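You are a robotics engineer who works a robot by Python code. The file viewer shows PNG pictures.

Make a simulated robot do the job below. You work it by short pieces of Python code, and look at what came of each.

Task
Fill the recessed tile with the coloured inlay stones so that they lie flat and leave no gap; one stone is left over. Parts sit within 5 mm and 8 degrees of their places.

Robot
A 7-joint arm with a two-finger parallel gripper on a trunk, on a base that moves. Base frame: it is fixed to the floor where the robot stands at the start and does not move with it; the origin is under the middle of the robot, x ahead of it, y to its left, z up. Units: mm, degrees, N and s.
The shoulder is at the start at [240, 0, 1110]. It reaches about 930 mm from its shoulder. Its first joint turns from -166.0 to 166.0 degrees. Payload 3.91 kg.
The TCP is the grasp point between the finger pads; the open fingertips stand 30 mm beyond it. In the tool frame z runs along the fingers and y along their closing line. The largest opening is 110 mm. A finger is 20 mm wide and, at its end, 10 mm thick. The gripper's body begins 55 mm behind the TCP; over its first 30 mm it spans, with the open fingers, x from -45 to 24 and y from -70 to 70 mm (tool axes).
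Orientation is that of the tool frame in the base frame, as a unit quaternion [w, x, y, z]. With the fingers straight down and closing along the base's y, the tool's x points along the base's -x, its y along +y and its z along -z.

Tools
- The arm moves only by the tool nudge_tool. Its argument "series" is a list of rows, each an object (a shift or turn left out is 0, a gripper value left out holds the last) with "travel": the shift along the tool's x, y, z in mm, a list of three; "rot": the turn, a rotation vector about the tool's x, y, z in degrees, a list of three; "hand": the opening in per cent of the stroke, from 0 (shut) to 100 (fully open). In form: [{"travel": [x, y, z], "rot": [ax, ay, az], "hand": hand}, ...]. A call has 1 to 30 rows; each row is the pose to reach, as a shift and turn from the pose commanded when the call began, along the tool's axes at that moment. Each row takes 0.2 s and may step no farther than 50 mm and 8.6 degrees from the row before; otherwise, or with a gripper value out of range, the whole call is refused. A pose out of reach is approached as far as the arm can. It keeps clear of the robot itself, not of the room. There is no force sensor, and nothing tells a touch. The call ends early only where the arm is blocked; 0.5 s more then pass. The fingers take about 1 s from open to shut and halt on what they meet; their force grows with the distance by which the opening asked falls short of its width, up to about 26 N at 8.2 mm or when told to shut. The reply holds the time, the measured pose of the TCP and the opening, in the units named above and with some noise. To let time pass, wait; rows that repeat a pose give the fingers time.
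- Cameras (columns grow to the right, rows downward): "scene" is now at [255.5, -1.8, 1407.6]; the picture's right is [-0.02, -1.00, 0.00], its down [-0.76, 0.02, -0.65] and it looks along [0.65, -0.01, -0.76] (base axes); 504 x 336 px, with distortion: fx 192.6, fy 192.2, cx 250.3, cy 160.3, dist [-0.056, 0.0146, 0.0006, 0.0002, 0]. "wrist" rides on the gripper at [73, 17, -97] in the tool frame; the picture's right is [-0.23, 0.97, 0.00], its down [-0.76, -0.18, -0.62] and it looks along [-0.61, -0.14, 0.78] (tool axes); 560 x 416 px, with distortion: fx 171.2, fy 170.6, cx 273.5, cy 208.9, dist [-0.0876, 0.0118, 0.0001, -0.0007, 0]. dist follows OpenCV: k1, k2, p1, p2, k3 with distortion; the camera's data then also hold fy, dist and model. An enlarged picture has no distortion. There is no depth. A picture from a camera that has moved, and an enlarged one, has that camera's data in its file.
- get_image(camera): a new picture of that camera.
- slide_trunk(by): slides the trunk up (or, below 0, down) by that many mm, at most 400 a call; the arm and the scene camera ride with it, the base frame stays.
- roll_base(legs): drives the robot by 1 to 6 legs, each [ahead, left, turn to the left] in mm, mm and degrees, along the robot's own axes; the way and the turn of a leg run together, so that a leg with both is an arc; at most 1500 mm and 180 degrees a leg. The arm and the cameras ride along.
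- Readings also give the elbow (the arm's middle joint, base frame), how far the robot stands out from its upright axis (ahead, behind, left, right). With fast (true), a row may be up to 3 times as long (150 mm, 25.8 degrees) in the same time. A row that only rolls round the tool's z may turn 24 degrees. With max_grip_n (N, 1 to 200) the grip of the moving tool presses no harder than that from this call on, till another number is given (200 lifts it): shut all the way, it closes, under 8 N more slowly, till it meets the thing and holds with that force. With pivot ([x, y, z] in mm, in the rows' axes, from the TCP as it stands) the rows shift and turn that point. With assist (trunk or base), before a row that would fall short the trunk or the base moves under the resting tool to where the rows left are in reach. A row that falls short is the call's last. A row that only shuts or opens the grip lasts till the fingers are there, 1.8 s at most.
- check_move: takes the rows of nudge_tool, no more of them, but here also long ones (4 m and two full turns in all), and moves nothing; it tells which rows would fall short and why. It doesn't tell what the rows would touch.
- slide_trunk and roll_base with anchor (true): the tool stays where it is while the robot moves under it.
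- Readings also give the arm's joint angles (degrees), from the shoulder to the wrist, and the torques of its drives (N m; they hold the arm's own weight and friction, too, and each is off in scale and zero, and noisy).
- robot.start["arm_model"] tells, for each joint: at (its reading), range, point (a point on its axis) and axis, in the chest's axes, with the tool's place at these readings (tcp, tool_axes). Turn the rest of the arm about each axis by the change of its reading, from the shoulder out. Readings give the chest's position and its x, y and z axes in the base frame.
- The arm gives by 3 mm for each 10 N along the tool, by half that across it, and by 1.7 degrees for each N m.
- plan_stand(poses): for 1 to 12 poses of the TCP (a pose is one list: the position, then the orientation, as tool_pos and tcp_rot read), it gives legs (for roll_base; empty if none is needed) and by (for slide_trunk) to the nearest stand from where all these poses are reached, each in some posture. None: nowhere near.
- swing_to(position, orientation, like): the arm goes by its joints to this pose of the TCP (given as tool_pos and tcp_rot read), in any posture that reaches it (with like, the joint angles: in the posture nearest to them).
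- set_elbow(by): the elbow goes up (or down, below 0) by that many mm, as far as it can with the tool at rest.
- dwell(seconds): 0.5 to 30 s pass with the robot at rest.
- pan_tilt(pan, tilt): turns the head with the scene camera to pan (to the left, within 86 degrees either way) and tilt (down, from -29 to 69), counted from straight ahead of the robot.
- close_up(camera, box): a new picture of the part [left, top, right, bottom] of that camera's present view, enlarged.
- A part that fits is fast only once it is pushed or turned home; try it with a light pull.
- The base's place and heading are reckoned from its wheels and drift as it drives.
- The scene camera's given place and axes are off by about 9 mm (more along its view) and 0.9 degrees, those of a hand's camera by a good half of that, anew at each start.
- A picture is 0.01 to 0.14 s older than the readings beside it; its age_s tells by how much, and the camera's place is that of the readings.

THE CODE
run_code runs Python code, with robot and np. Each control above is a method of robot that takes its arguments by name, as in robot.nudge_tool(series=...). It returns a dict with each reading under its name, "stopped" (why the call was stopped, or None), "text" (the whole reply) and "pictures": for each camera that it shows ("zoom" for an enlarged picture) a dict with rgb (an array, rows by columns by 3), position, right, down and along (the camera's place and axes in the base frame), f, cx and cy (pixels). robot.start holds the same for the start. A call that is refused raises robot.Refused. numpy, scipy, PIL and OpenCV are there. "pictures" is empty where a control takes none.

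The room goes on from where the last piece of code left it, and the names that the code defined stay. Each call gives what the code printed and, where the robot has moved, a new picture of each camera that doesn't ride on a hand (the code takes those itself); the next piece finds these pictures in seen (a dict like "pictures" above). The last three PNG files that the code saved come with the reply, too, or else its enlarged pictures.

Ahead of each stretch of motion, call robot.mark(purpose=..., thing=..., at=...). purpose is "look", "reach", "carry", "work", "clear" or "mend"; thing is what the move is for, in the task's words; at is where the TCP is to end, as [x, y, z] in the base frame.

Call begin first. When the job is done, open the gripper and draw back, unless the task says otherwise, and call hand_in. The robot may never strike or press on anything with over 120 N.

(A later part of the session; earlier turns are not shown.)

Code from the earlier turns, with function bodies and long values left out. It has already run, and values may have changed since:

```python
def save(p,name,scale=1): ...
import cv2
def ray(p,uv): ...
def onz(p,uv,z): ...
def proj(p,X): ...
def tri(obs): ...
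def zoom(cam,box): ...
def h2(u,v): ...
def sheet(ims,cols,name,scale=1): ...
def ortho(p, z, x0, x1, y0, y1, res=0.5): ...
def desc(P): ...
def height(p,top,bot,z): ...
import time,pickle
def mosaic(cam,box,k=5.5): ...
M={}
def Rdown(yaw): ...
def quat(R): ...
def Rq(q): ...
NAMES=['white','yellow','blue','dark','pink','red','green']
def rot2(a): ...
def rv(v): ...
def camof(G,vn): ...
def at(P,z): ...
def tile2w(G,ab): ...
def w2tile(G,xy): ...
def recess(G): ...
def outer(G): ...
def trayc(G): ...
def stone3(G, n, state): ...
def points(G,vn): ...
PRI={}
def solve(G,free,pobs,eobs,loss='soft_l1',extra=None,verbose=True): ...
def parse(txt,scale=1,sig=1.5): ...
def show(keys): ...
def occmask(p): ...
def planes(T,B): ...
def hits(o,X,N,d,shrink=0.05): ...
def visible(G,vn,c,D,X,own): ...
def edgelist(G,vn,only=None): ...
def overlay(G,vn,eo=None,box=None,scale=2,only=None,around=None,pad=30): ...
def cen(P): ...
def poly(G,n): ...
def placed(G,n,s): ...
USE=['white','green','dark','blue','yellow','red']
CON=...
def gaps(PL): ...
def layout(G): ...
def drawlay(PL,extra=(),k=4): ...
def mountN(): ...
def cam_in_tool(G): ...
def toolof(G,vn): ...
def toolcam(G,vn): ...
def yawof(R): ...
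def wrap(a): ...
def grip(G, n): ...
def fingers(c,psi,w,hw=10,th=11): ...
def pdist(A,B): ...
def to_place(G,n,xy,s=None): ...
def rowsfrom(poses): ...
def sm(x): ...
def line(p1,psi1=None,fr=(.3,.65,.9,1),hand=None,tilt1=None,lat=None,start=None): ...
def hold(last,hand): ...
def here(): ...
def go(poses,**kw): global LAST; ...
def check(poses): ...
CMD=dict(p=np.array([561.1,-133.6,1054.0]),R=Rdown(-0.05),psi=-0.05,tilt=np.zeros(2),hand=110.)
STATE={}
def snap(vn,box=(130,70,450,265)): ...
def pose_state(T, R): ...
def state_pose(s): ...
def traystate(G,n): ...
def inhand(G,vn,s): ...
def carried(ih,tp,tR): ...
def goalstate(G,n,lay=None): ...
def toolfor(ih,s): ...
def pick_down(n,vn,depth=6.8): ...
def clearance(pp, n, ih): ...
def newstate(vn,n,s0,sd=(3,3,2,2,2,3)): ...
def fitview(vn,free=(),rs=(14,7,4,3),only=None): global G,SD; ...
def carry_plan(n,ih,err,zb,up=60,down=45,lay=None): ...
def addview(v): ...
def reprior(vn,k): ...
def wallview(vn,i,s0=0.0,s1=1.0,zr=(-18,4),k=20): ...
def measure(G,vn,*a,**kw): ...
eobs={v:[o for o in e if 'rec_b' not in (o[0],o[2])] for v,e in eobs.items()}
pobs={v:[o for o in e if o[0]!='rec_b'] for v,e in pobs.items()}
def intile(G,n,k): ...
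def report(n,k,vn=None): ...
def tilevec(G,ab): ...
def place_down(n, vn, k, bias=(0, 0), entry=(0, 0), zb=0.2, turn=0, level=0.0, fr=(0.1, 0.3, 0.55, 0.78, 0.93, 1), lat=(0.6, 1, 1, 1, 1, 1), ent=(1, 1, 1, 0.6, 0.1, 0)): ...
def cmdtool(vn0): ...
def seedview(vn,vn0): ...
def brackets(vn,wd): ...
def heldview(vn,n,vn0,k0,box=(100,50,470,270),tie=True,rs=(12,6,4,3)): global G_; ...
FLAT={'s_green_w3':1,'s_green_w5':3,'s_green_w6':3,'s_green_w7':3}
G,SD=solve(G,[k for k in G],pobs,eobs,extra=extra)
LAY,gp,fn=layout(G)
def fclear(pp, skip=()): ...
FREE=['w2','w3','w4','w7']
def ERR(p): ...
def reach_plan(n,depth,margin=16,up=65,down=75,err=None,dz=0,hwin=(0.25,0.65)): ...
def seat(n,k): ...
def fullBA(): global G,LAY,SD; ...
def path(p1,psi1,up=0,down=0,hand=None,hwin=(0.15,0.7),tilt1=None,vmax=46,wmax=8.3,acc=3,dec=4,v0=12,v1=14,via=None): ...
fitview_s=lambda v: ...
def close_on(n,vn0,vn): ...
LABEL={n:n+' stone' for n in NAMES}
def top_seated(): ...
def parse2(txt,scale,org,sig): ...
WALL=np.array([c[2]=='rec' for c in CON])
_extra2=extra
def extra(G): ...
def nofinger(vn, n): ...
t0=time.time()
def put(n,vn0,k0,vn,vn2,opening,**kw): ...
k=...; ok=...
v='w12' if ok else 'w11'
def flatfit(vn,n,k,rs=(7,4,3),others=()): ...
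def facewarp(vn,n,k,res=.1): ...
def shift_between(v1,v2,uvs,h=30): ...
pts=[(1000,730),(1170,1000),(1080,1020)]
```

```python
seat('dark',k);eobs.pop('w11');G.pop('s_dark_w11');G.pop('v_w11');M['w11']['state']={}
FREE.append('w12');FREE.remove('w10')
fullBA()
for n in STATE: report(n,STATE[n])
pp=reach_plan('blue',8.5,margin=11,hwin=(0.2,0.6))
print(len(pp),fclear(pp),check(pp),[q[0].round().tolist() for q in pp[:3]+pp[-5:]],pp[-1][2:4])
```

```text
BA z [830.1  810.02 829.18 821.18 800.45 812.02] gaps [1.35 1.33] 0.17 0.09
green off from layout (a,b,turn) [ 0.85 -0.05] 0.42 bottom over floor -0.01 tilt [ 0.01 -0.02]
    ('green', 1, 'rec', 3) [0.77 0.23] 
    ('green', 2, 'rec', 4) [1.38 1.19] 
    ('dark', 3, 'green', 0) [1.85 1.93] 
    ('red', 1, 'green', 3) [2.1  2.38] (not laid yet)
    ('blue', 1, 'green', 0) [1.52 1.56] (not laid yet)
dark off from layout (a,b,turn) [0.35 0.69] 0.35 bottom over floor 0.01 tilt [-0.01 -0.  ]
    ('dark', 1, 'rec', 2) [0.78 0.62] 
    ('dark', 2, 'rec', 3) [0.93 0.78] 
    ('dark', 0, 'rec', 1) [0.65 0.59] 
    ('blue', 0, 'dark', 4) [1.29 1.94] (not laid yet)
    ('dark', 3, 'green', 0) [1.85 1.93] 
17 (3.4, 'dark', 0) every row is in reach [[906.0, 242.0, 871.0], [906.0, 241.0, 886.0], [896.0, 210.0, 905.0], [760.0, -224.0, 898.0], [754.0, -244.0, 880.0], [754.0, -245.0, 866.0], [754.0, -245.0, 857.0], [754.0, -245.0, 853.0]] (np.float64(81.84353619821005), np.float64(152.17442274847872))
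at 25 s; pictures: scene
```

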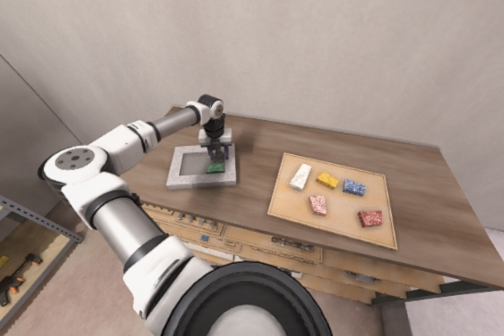

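```python
robot.mark(purpose='reach',thing=LABEL['blue'],at=pp[-1][0].tolist())
r=go(pp)
snap('w13',(100,60,470,270))
fitview('w13',[],rs=(14,8,4,3))
tp,tR=toolof(G,'w13');print('tool',tp,yawof(tR),'grip',grip(G,'blue'),'depth',G['z'][0]-(tp[2]-30))
save(overlay(G,'w13',eobs['w13'],scale=.8),'a.png')
```

```text
17 rows; stopped: None | t 28.3 | pos [753.1, -244.0, 853.5] err [-0.47  1.26  0.9 ] rot err [-0.08  0.14  0.17] | width 81.3 | j [-1.2, 95.4, 101.4, 94.6, 85.4, 78.3, -64.8] elbow [730.5, 111.3, 1127.6] chest [274.3, 135.7, 1101.2]
rms {'w13': (1.04, 69)}
w13 view corr [-1.01  0.21  0.23 -0.08  0.18 -0.02] | tool-cmd [-0.59  1.79 -0.21] [0.04 0.16 0.24]
tool [ 752.98 -243.47  852.39] 152.41145208859578 grip (array([ 752.35, -243.96]), np.float64(152.17442274847872), np.float64(70.84353619821005), np.float64(90.56595963216857)) depth 7.711214681099591
at 28 s; pictures: scene, a.png
```

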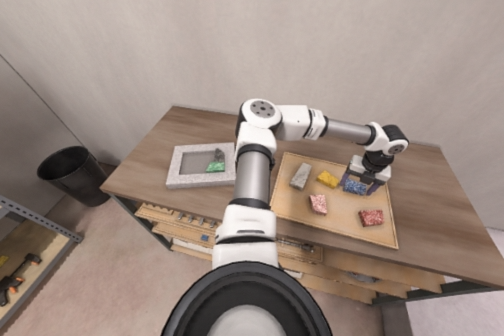

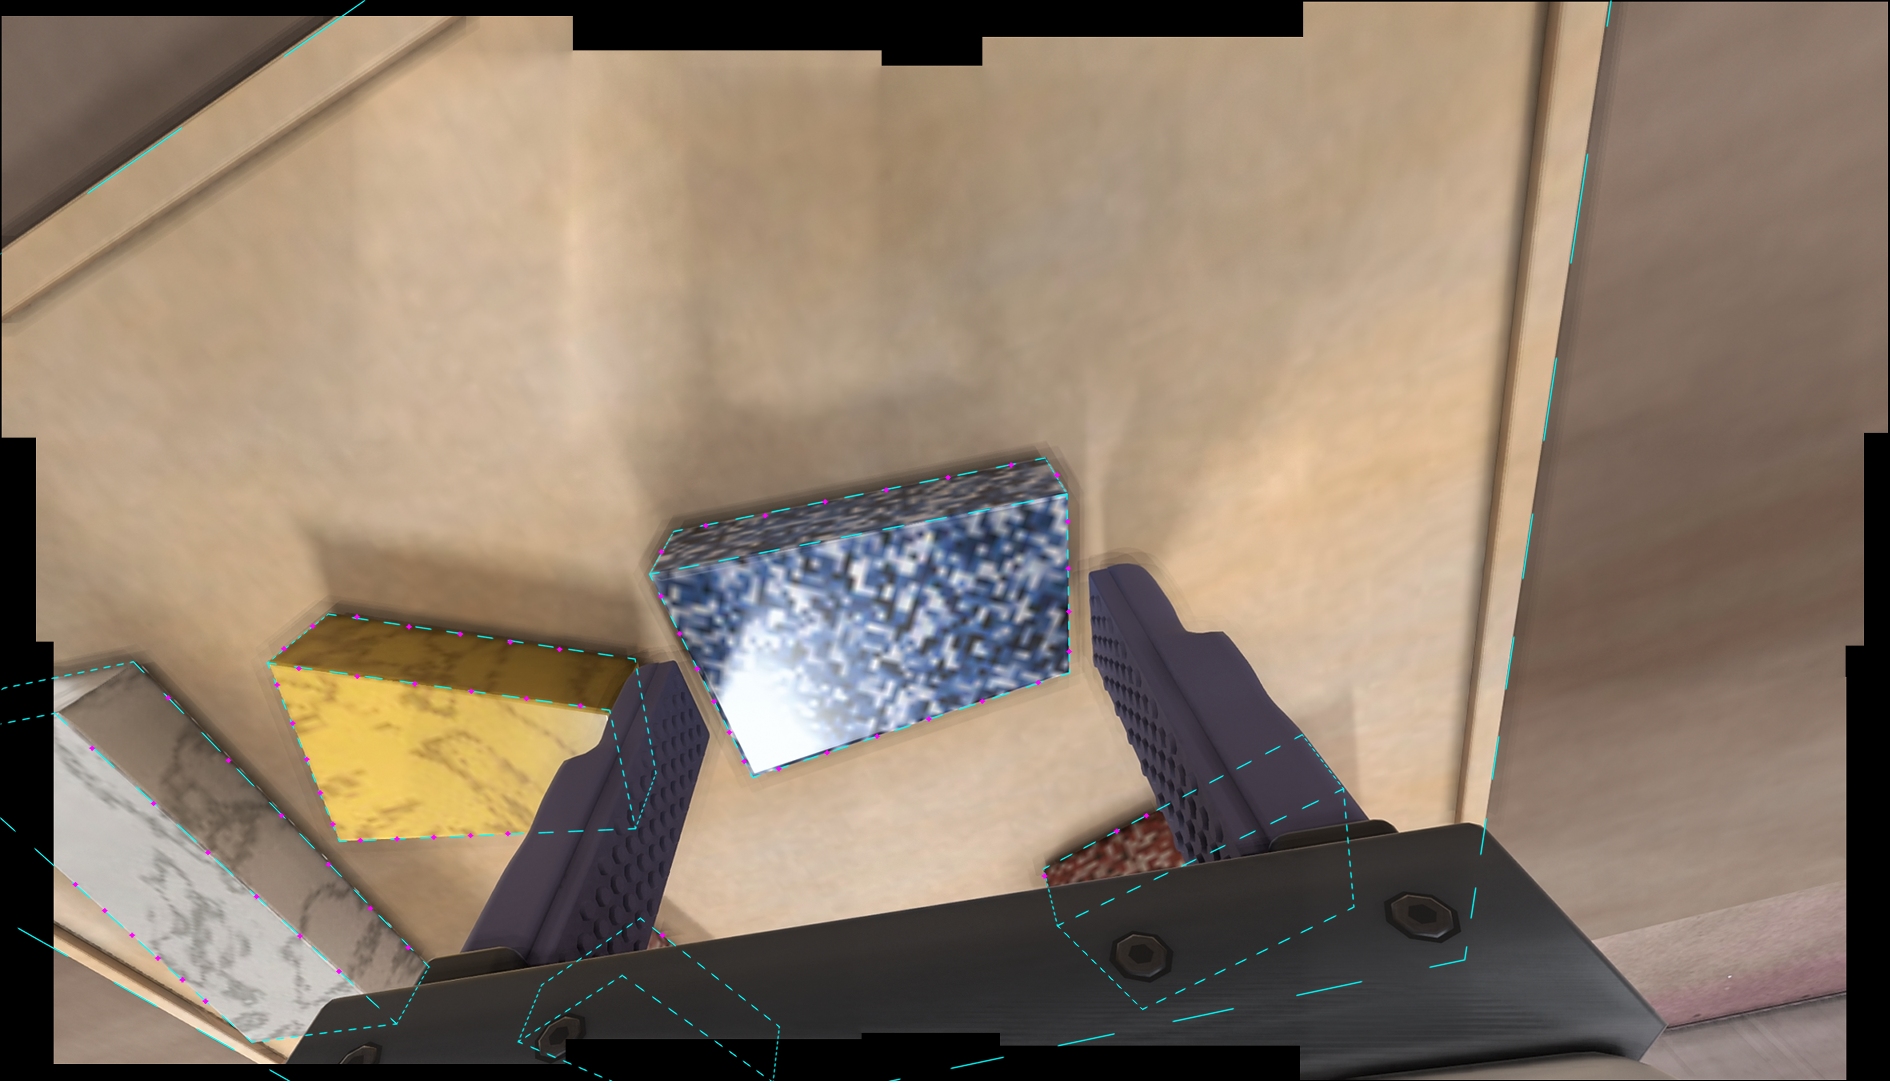

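```python
FREE.append('w13')
k,IH=close_on('blue','w13','w14')
fullBA();IH=inhand(G,'w14',G[k]);print(*desc(poly(G,'blue')))
save(overlay(G,'w14',eobs['w14'],scale=2,box=[700,500,1500,1100]),'a.png')
def carry2(n,ih,zb,lay,up=75,down=50,err=None):
    s=goalstate(G,n,lay);s[2]=zb;tp,tR=toolfor(ih,s)
    want=grip(G,n)[3];psi=want+wrap(yawof(tR)-want);tgt=tp-(ERR(tp) if err is None else err)
    pp=path(tgt+[0,0,4.5],psi,up=up,down=down,dec=3,v1=12)
    return pp+line(tgt,psi,fr=(.7,1),start=pp[-1])
pp=carry2('blue',IH,top_seated()+4,LAY['blue']+[-.7,0,0])
print(len(pp),clearance(pp,'blue',IH),check(pp),[q[0].round(1).tolist() for q in pp[:3]+pp[-6:]],pp[-1][3])
```

```text
1 rows; stopped: None | t 29.7 | pos [752.9, -244.1, 853.7] err [-0.67  1.16  1.1 ] rot err [-0.11  0.03  0.17] | width 70.8 | j [-1.2, 95.4, 101.4, 94.7, 85.4, 78.3, -64.8] elbow [730.5, 111.3, 1127.6] chest [274.2, 135.7, 1101.2]
rms {'w14': (1.07, 71)}
w14 view corr [-1.2  -0.02  0.47 -0.1   0.17 -0.08] | tool-cmd [-0.87  1.58  0.07] [0.01 0.13 0.17]
stone moved [ 0.05  0.35  0.03  0.03 -0.04 -0.03] grip depth 7.473372924308798
BA z [829.85 809.84 828.94 821.02 800.21 811.8 ] gaps [1.31 1.37] 0.21 0.09
L [73.2, 35.0, 69.6, 48.5] ang [85.3, 88.5, 102.6, 83.6] A 2958 c [760.5, -248.2]
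19 (np.float64(4.8), 'dark', 18) every row is in reach [[753.6, -245.3, 860.1], [753.8, -244.6, 875.0], [760.2, -222.6, 896.8], [897.9, 248.3, 926.6], [909.7, 288.8, 915.6], [910.7, 291.9, 900.6], [910.7, 291.9, 893.1], [910.7, 291.9, 890.0], [910.7, 291.9, 888.6]] 90.73031045177372
at 30 s; pictures: scene, a.png
```

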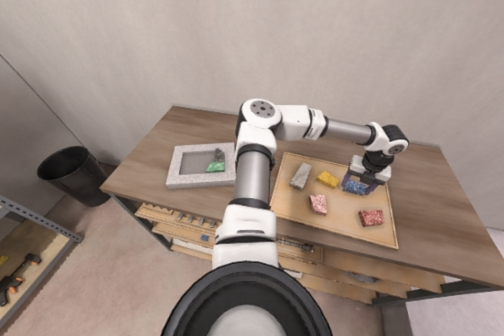

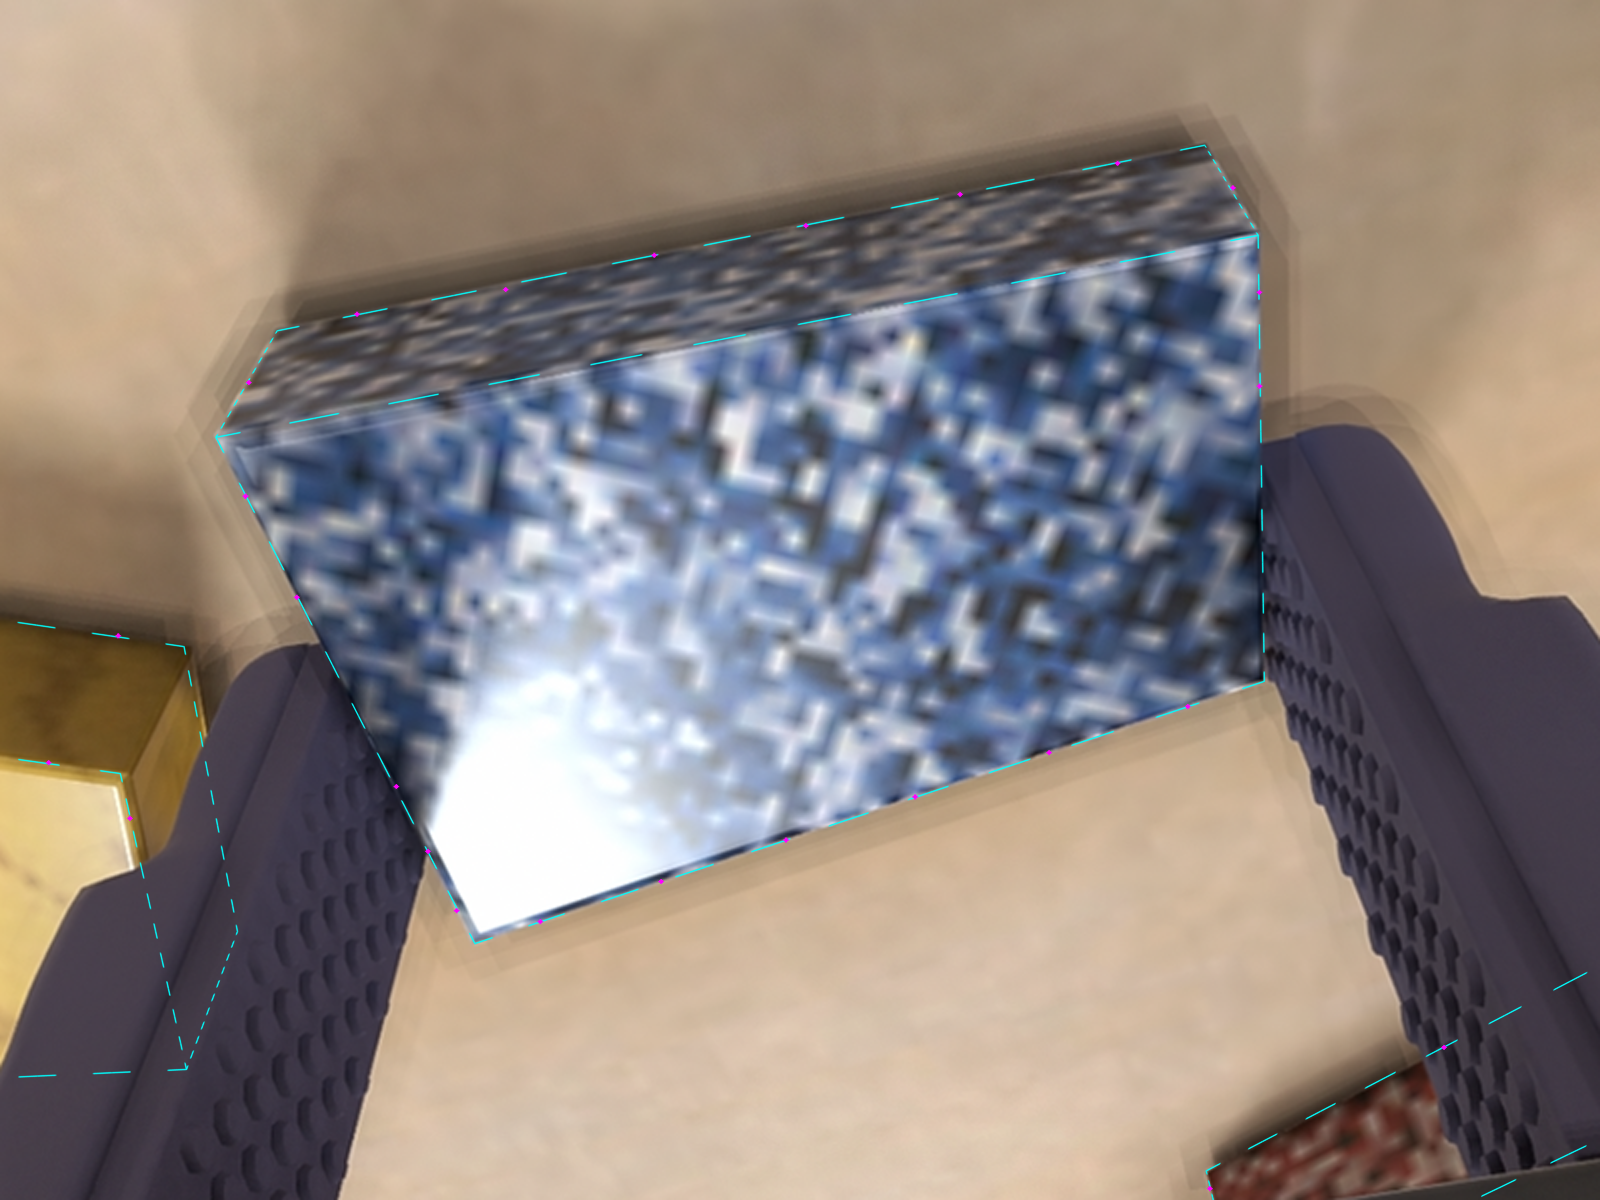

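```python
robot.mark(purpose='carry',thing=LABEL['blue'],at=toolfor(IH,goalstate(G,'blue'))[0].tolist())
r=go(pp)
k=heldview('w15','blue','w14',k);FREE.append('w15')
print(shift_between('w14','w15',[(900,720),(1250,680),(1200,780)]))
report('blue',k)
save(overlay(G,'w15',eobs['w15'],scale=1.2,box=[400,150,1700,1300]),'a.png')
```

```text
19 rows; stopped: None | t 34.0 | pos [908.7, 292.4, 887.7] err [-1.95  0.45 -0.94] rot err [ 0.   -0.32  0.24] | width 70.8 | j [-61.2, 94.3, 95.5, 90.4, 85.8, 84.4, 60.4] elbow [578.2, 433.0, 1123.6] chest [274.4, 135.7, 1100.8]
rms {'w15': (1.34, 125)}
w15 view corr [-0.35  0.41 -0.73 -0.01  0.07  0.06] | tool-cmd [-1.75  2.18 -1.19] [ 0.01 -0.06  0.12]
in-hand change [ 0.36  0.09 -0.37] [-0.01 -0.26  0.  ]
[(11.0, -3.0, 0.14), (6.5, -12.0, 0.23), (-8.25, 1.75, 0.22)]
blue off from layout (a,b,turn) [ 0.29 -0.12] 0.11 bottom over floor 24.04 tilt [ 0.18 -0.08]
    ('blue', 3, 'rec', 1) [1.47 1.42] 
    ('blue', 2, 'yellow', 2) [1.77 1.48] (not laid yet)
    ('blue', 0, 'dark', 4) [1.11 1.56] 
    ('blue', 1, 'red', 0) [1.28 1.2 ] (not laid yet)
    ('blue', 1, 'green', 0) [1.37 1.45]
at 34 s; pictures: scene, a.png
```

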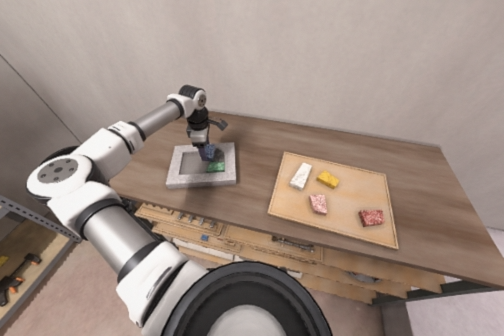

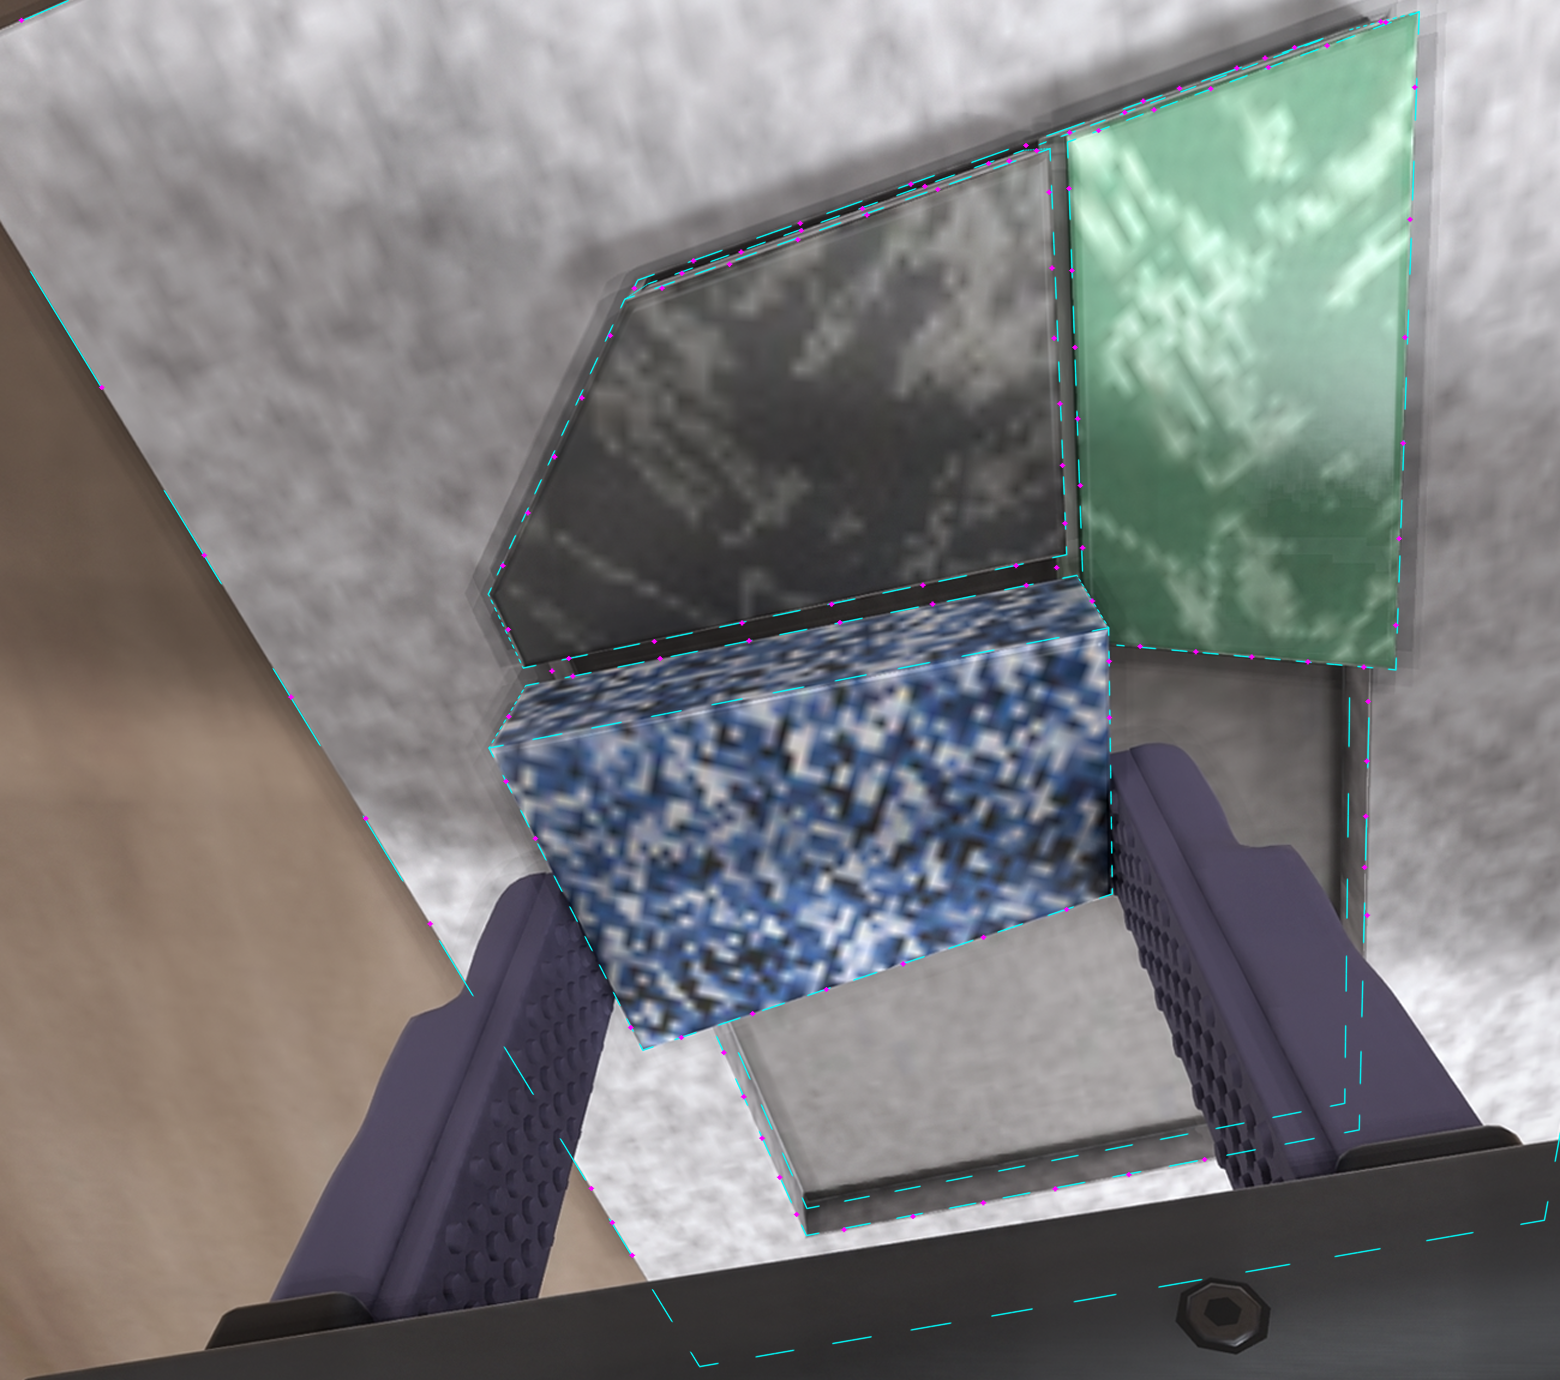

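```python
def heldview2(vn,n,vn0,k0,box=(100,50,470,270),rs=(10,5,3)):
    # the stone is taken to be unchanged in the hand; the picture's texture tells if it is not
    snap(vn,box);ih=inhand(G,vn0,G[k0]);seedview(vn,vn0)
    k='s_%s_%s'%(n,vn);M[vn]['state'][n]=k
    for r_ in rs:
        G[k]=carried(ih,*toolof(G,vn))
        e=measure(G,vn,r_,seg=50,only=[m for m in NAMES+['rec','out'] if m!=n])
        H,_=solve(G,['v_'+vn],{},{vn:[(*o[:5],o[5]*max(1,r_/3.5)) for o in e]},verbose=False);G.update(H)
    newstate(vn,n,carried(ih,*toolof(G,vn)))
    T=stone3(G,n,k0)[0];c=T.mean(0);U=np.round(proj(camof(G,vn0),c+(T-c)*0.5)).astype(int)
    sh=shift_between(vn0,vn,U.tolist());print('slip in hand, px',[(a,b,c) for a,b,c in sh]);M[vn]['tmp_e']=e
    return k,np.array(sh)
def put(n,vn0,k0,vn,vn2,opening,**kw):
    pp=place_down(n,vn0,k0,**kw)
    robot.mark(purpose='carry',thing=LABEL[n],at=pp[-1][0].tolist())
    r=go(pp)
    k,sh=heldview2(vn,n,vn0,k0);report(n,k)
    e=(toolof(G,vn)[0]-CMD['p'])-(toolof(G,vn0)[0]-M[vn0]['cmd']['p']);print('held back by',e,'torques',r['joint torques'])
    good=sh[:,2]>.6
    if r['stopped'] or e[2]>1.8 or np.linalg.norm(e[:2])>1.4 or not good.any() or np.abs(sh[good,:2]).max()>4:
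        print('NOT released');return k,False
    robot.mark(purpose='clear',thing=LABEL[n],at=CMD['p'].tolist())
    go(hold(here(),opening))
    snap(vn2,(100,50,470,270));seedview(vn2,vn)
    T=stone3(G,n,k)[0];c=T.mean(0);U=np.round(proj(camof(G,vn),c+(T-c)*0.5)).astype(int);print('settled by, px',shift_between(vn,vn2,U.tolist()))
    k2=newstate(vn2,n,G[k]);flatfit(vn2,n,k2,rs=(6,4,3));report(n,k2)
    return k2,True
k,ok=put('blue','w15',k,'w16','w17',78,bias=(.7,.35),entry=(-.8,-.35),turn=.2,zb=0.0,level=0,fr=(.08,.24,.45,.66,.84,.95,1),lat=(.6,1,1,1,1,1,1),ent=(1,1,1,1,.55,0.1,0))
v='w17' if ok else 'w16'
save(overlay(G,v,eobs.get(v),scale=1.2,box=[400,150,1700,1300]),'a.png')
```

```text
move [  0.48  -0.38 -24.04] turn [-0.   -0.    0.09]
7 rows; stopped: None | t 35.6 | pos [909.9, 293.2, 863.7] err [-1.24  1.63 -0.89] rot err [ 0.   -0.16  0.16] | width 70.8 | j [-60.9, 92.6, 97.2, 90.1, 87.5, 82.6, 60.3] elbow [577.1, 434.7, 1111.6] chest [274.3, 135.7, 1100.8]
slip in hand, px [(0.0, -0.25, 0.97), (0.0, 0.0, 0.97), (-0.5, 0.25, 0.96), (0.0, 0.0, 0.98)]
blue off from layout (a,b,turn) [0.44 0.29] 0.15 bottom over floor 0.27 tilt [ 0.23 -0.1 ]
    ('blue', 3, 'rec', 1) [1.07 1.  ] 
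    ('blue', 2, 'yellow', 2) [1.98 1.66] (not laid yet)
    ('blue', 0, 'dark', 4) [1.01 1.42] 
    ('blue', 1, 'red', 0) [1.71 1.62] (not laid yet)
    ('blue', 1, 'green', 0) [1.8  1.88] 
held back by [-0.08  0.22  0.28] torques [0.93, 22.82, -8.15, 0.22, -0.14, -0.09, -0.02]
1 rows; stopped: None | t 36.4 | pos [909.9, 293.2, 863.7] err [-1.24  1.63 -0.89] rot err [ 0.   -0.16  0.16] | width 78.4 | j [-60.9, 92.6, 97.2, 90.0, 87.4, 82.7, 60.4] elbow [577.9, 432.0, 1116.1] chest [274.2, 135.8, 1100.8]
settled by, px [(0.0, -0.5, 0.97), (-0.25, -0.25, 0.97), (-0.5, -0.25, 0.96), (0.0, -0.25, 0.97)]
rms {'w17': (1.35, 110)}
w17 view corr [ 0.42 -0.76  0.22  0.02  0.03  0.05] | tool-cmd [-1.77  2.49 -0.93] [ 0.06 -0.02  0.07]
blue off from layout (a,b,turn) [0.18 0.37] 0.09 bottom over floor -0.01 tilt [-0.  0.]
    ('blue', 3, 'rec', 1) [0.96 0.94] 
    ('blue', 2, 'yellow', 2) [1.7  1.44] (not laid yet)
    ('blue', 0, 'dark', 4) [1.24 1.72] 
    ('blue', 1, 'red', 0) [1.75 1.69] (not laid yet)
    ('blue', 1, 'green', 0) [1.84 1.92]
at 36 s; pictures: scene, a.png
```

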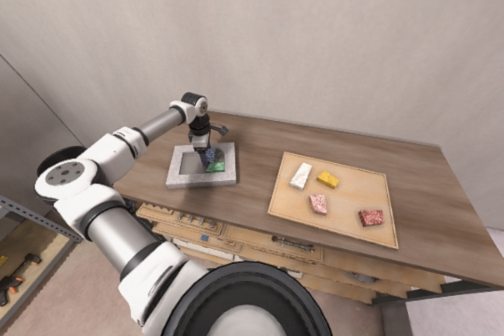

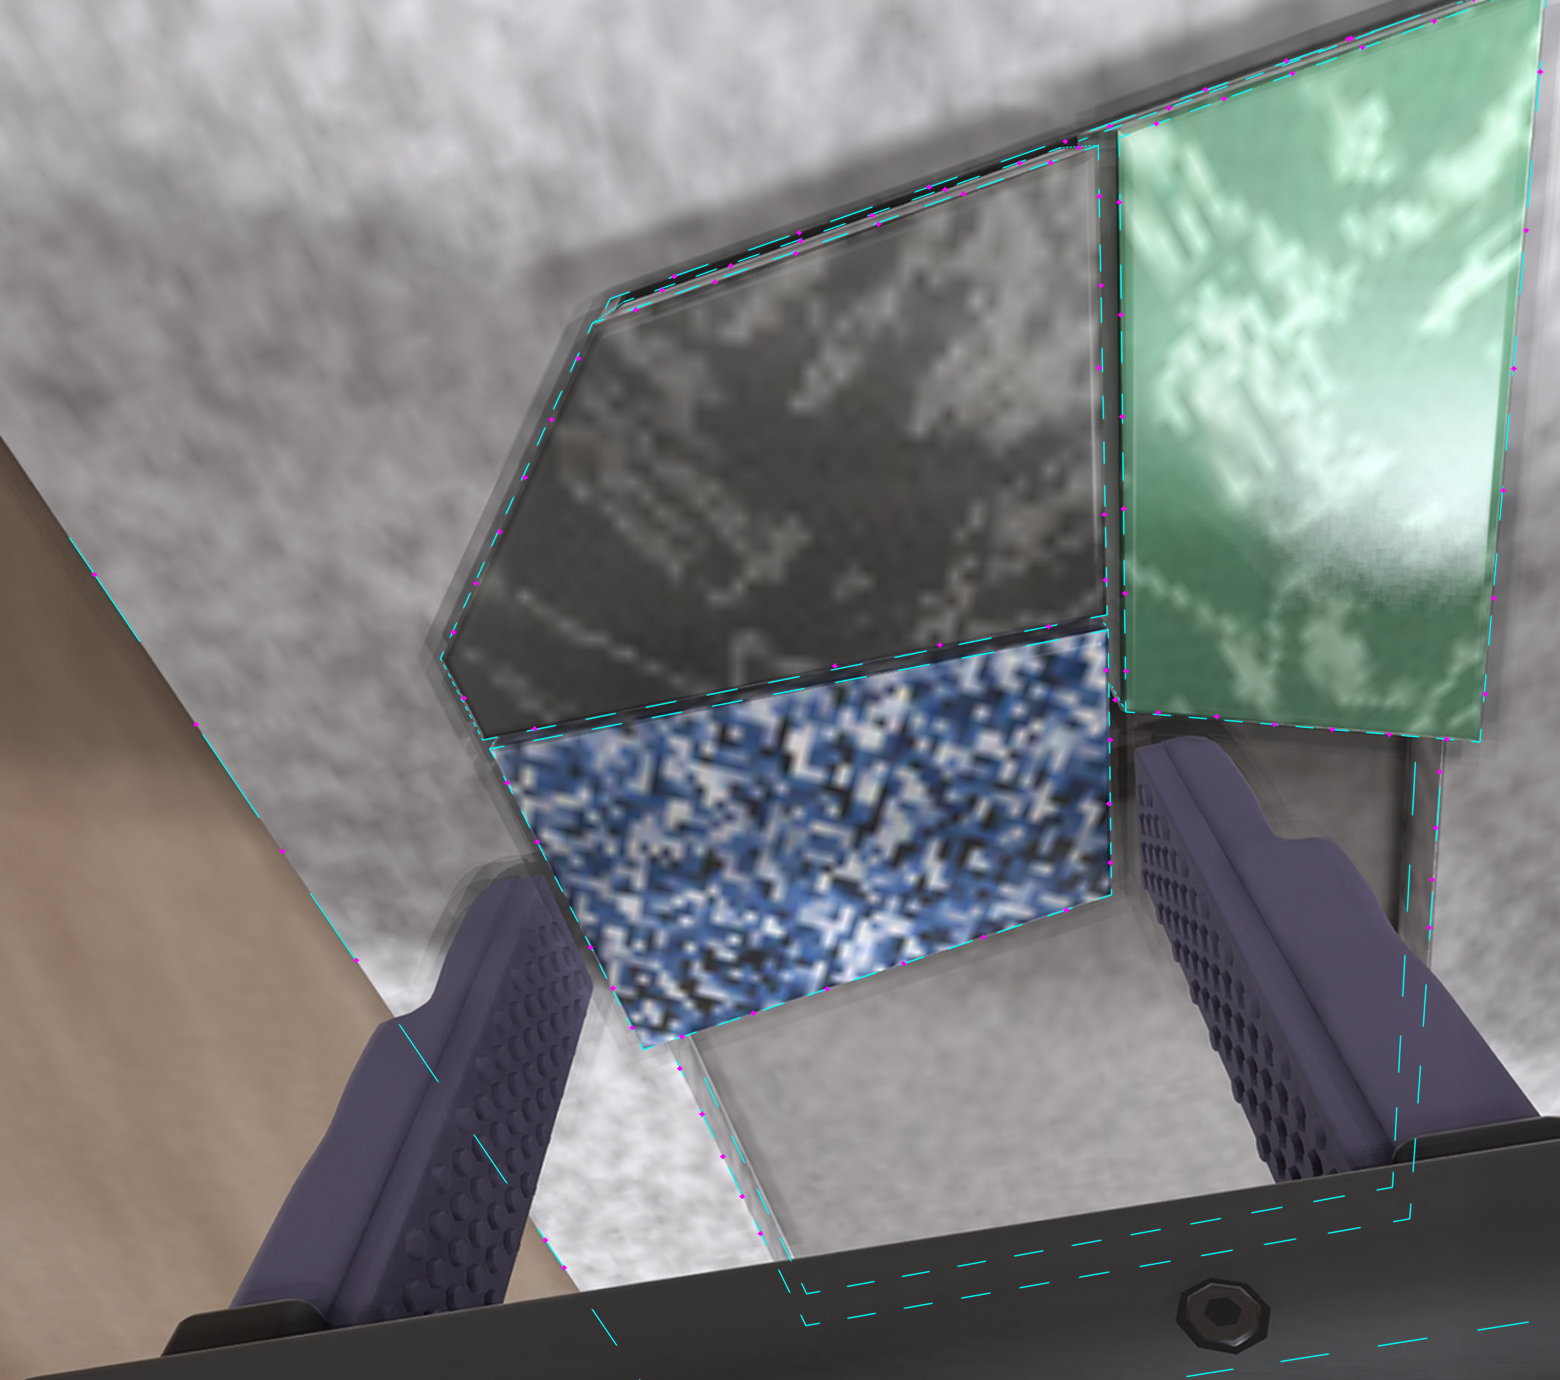

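```python
def dropview(v,n):
    eobs.pop(v,None);G.pop('s_%s_%s'%(n,v),None);G.pop('v_'+v,None)
seat('blue',k);dropview('w16','blue');FREE.append('w17')
pp=reach_plan('white',9,margin=16,hwin=(0.25,0.65))
print(len(pp),fclear(pp),check(pp),[q[0].round().tolist() for q in pp[:3]+pp[-5:]],pp[-1][2:4])
assert fclear(pp)[0]>1.5
robot.mark(purpose='reach',thing=LABEL['white'],at=pp[-1][0].tolist())
r=go(pp)
snap('w18',(100,50,470,270))
fitview('w18',[],rs=(14,8,4,3))
tp,tR=toolof(G,'w18');print('tool',tp,yawof(tR),'grip',grip(G,'white'),'depth',G['z'][0]-(tp[2]-30))
save(overlay(G,'w18',eobs['w18'],scale=.8),'a.png')
```

```text
15 (3.4, 'blue', 1) every row is in reach [[911.0, 292.0, 872.0], [911.0, 291.0, 886.0], [905.0, 269.0, 906.0], [818.0, -54.0, 894.0], [815.0, -66.0, 877.0], [815.0, -66.0, 864.0], [815.0, -66.0, 856.0], [815.0, -66.0, 851.0]] (np.float64(58.94277145728105), np.float64(147.49005342219584))
15 rows; stopped: None | t 39.7 | pos [814.8, -65.8, 850.5] err [-0.06  0.4  -0.84] rot err [0.06 0.22 0.1 ] | width 59.3 | j [-27.7, 93.5, 100.5, 106.2, 89.3, 79.1, -45.8] elbow [710.2, 273.1, 1127.8] chest [273.0, 136.1, 1108.9]
rms {'w18': (1.4, 71)}
w18 view corr [-0.42 -1.51 -0.39  0.17  0.15 -0.22] | tool-cmd [-0.28  1.65 -1.15] [0.22 0.35 0.06]
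tool [814.58 -64.55 850.19] 147.54944853749438 grip (array([813.69, -64.48]), np.float64(147.49005342219584), np.float64(42.94277145728105), np.float64(0.11050186570031428)) depth 9.660563930912758
at 40 s; pictures: scene, a.png
```

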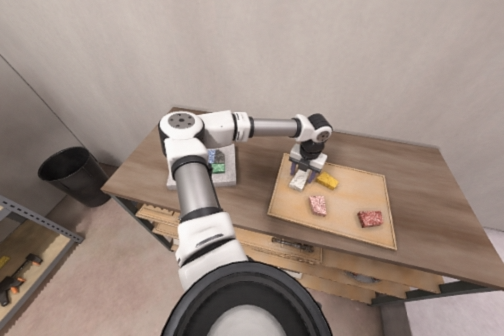

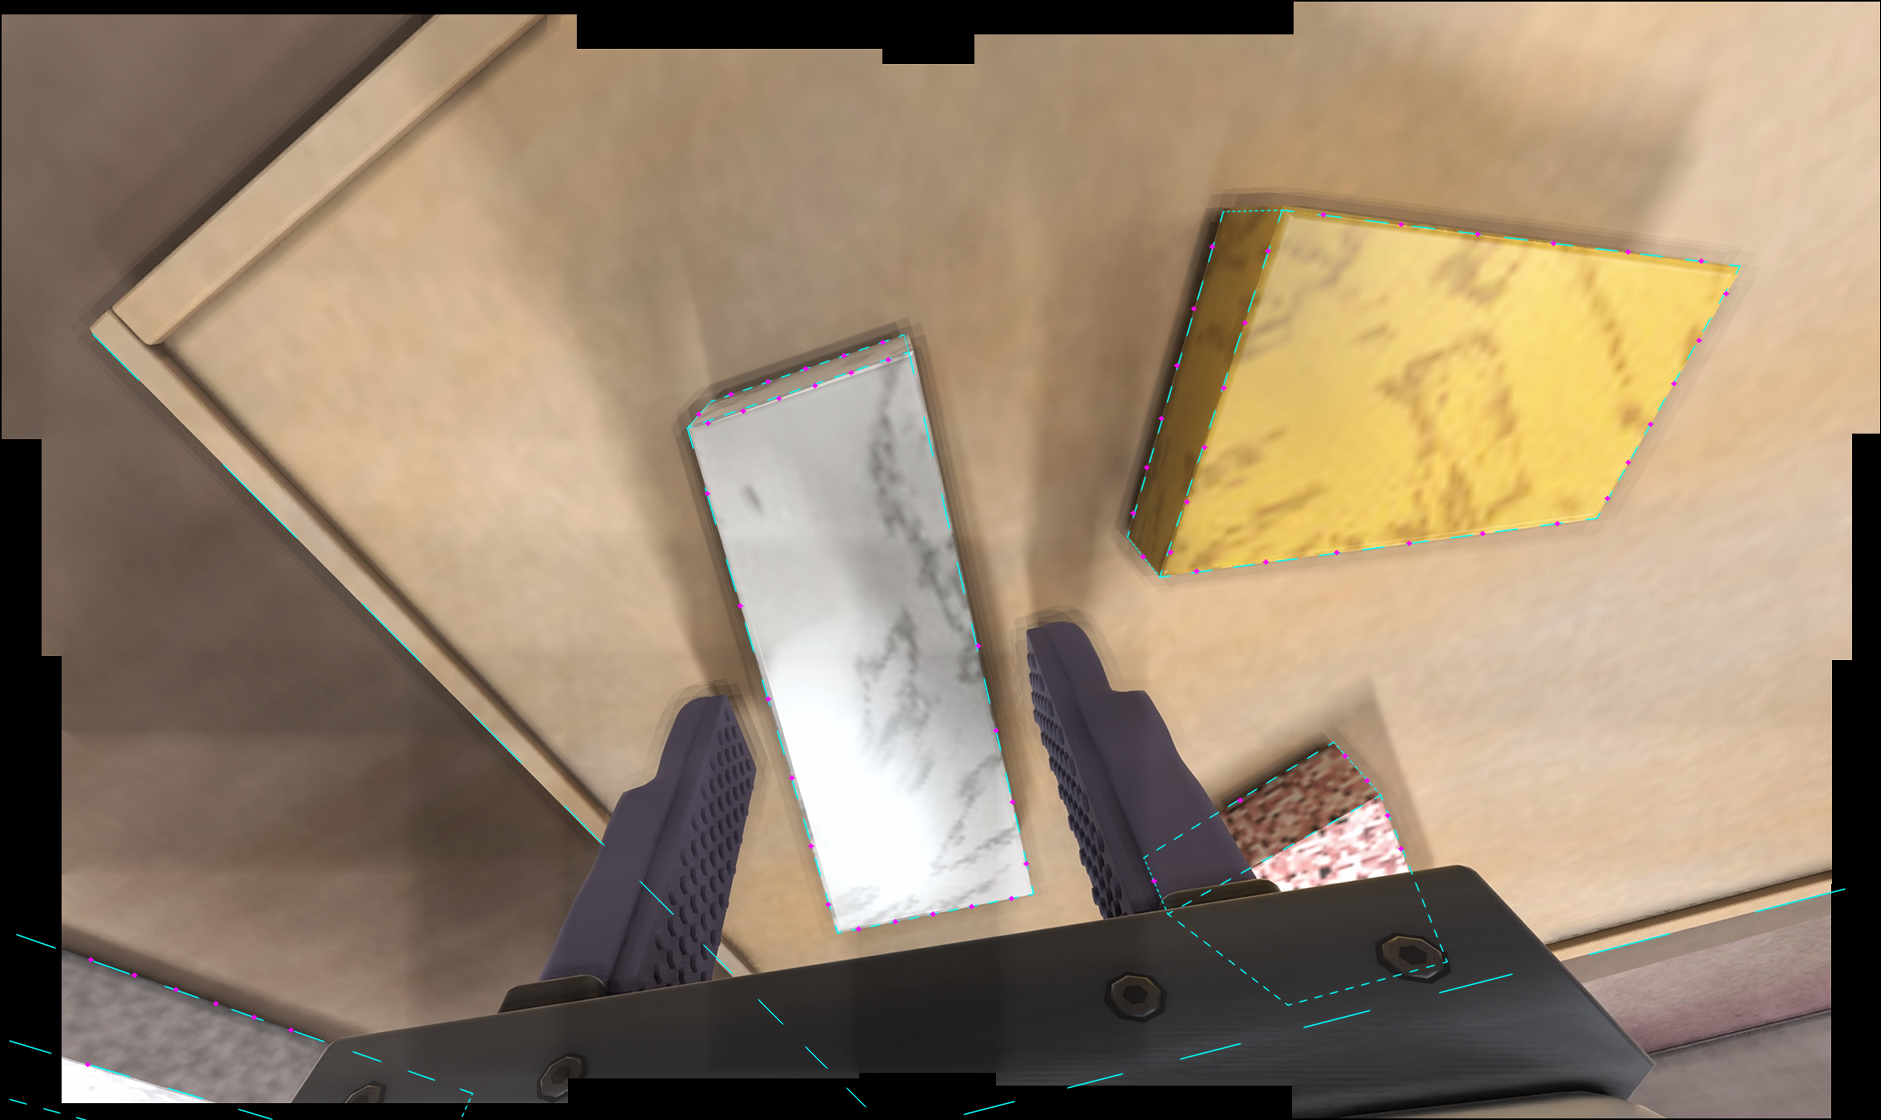

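```python
def close_on(n,vn0,vn):
    robot.mark(purpose='reach',thing=LABEL[n],at=CMD['p'].tolist())
    go(hold(here(),0))
    snap(vn,(100,50,470,270));seedview(vn,vn0)
    k=newstate(vn,n,traystate(G,n),(1,1,.1,.1,.1,2))
    fitview(vn,[k],rs=(10,5,3));FLAT[k]=1;PRI[k]=(G[k].copy(),np.array([3,3,5,3,3,3.]))
    ih=inhand(G,vn,G[k]);print('stone moved',G[k]-traystate(G,n),'grip depth',30-(ih[0][2]-(G['z'][0]-G['z'][1])))
    return k,ih
FREE.append('w18')
k,IH=close_on('white','w18','w19')
fullBA();IH=inhand(G,'w19',G[k]);print(*desc(poly(G,'white')),G['rec'])
save(overlay(G,'w19',eobs['w19'],scale=1.5,box=[700,330,1500,1250]),'a.png')
pp=carry2('white',IH,G['z'][2]+4.5,LAY['white']+[.8,0,0],up=80,down=65)
print(len(pp),clearance(pp,'white',IH),clearance(pp[:-3],'white',IH),check(pp),[q[0].round(1).tolist() for q in pp[:3]+pp[-7:]],pp[-1][3])
```

```text
1 rows; stopped: None | t 40.9 | pos [814.8, -65.7, 850.7] err [-0.06  0.5  -0.64] rot err [0.06 0.22 0.1 ] | width 42.5 | j [-27.7, 93.5, 100.5, 106.2, 89.3, 79.1, -45.8] elbow [710.2, 273.1, 1127.8] chest [272.9, 136.1, 1108.9]
rms {'w19': (1.34, 78)}
w19 view corr [-0.55 -1.24 -0.67  0.18  0.21 -0.05] | tool-cmd [-0.68  1.78 -1.1 ] [0.23 0.36 0.21]
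stone moved [-0.18  0.29  0.14 -0.03 -0.2  -0.17] grip depth 9.766821996706177
BA z [829.96 809.87 828.85 820.8  800.01 811.78] gaps [1.3  1.42] 0.17 0.08
L [34.5, 113.8, 48.6, 114.4] ang [97.0, 90.1, 89.7, 83.2] A 4725 c [816.5, -65.9] [171.37 116.28  25.39  30.27]
25 (np.float64(5.0), 'tile', 24) (np.float64(16.8), 'tile', 21) every row is in reach [[814.9, -66.2, 858.7], [814.9, -65.8, 873.4], [817.1, -52.7, 894.9], [879.4, 324.8, 923.5], [883.3, 348.4, 917.9], [886.5, 367.8, 901.3], [886.6, 368.6, 886.6], [886.6, 368.6, 879.2], [886.6, 368.6, 876.1], [886.6, 368.6, 874.7]] 0.5688330400959671
at 41 s; pictures: scene, a.png
```

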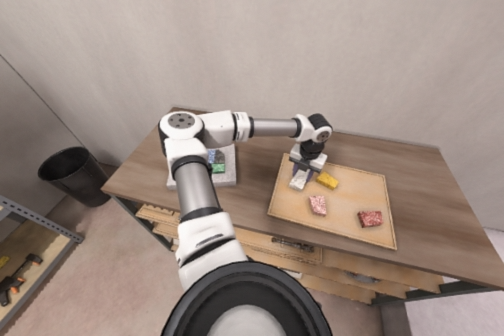

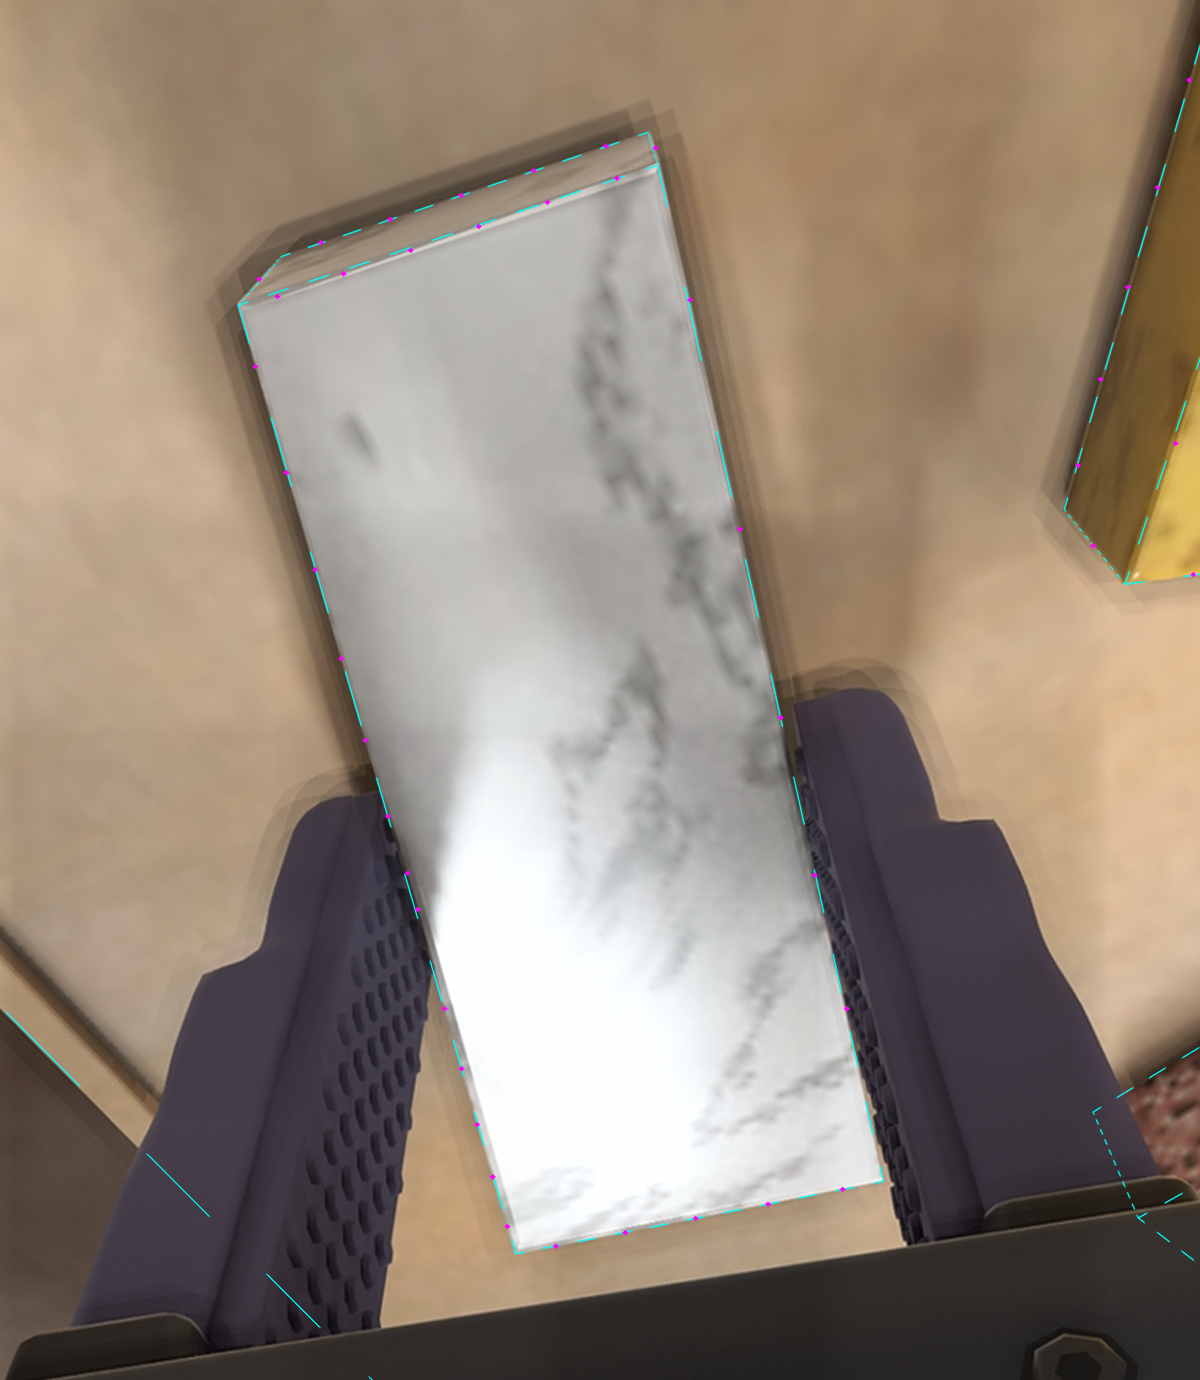

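```python
robot.mark(purpose='carry',thing=LABEL['white'],at=toolfor(IH,goalstate(G,'white'))[0].tolist())
r=go(pp)
k0=k
k=heldview('w20','white','w19',k);FREE.append('w20')
T=stone3(G,'white',k0)[0];c=T.mean(0);U=np.round(proj(camof(G,'w19'),c+(T-c)*0.5)).astype(int);print(shift_between('w19','w20',U.tolist()))
report('white',k)
save(overlay(G,'w20',eobs['w20'],scale=1.1,box=[150,100,1700,1300]),'a.png')
```

```text
25 rows; stopped: None | t 46.3 | pos [885.0, 369.4, 874.7] err [-1.58  0.83 -0.04] rot err [-0.23  0.11  0.23] | width 42.5 | j [-68.8, 90.4, 94.6, 88.8, 89.4, 85.4, 159.4] elbow [537.4, 460.1, 1104.6] chest [273.1, 136.2, 1108.8]
rms {'w20': (1.13, 126)}
w20 view corr [-0.32  0.96 -0.16  0.04  0.06  0.06] | tool-cmd [-1.52  2.69 -0.45] [-0.09  0.1   0.21]
in-hand change [ 0.2  -0.01 -0.63] [0.44 0.54 0.13]
[(-10.5, -12.0, 0.55), (3.5, -0.25, 0.62), (0.0, 0.25, 0.92), (7.25, -7.5, 0.1)]
white off from layout (a,b,turn) [ 0.84 -0.37] 0.08 bottom over floor 13.69 tilt [-0.62  1.09]
    ('white', 1, 'rec', 0) [2.29 1.97] 
    ('white', 2, 'rec', 1) [1.6  1.74] 
    ('white', 0, 'rec', 4) [0.96 0.92] 
    ('yellow', 0, 'white', 3) [0.62 0.53] (not laid yet)
    ('red', 3, 'white', 3) [0.47 0.56] (not laid yet)
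at 46 s; pictures: scene, a.png
```

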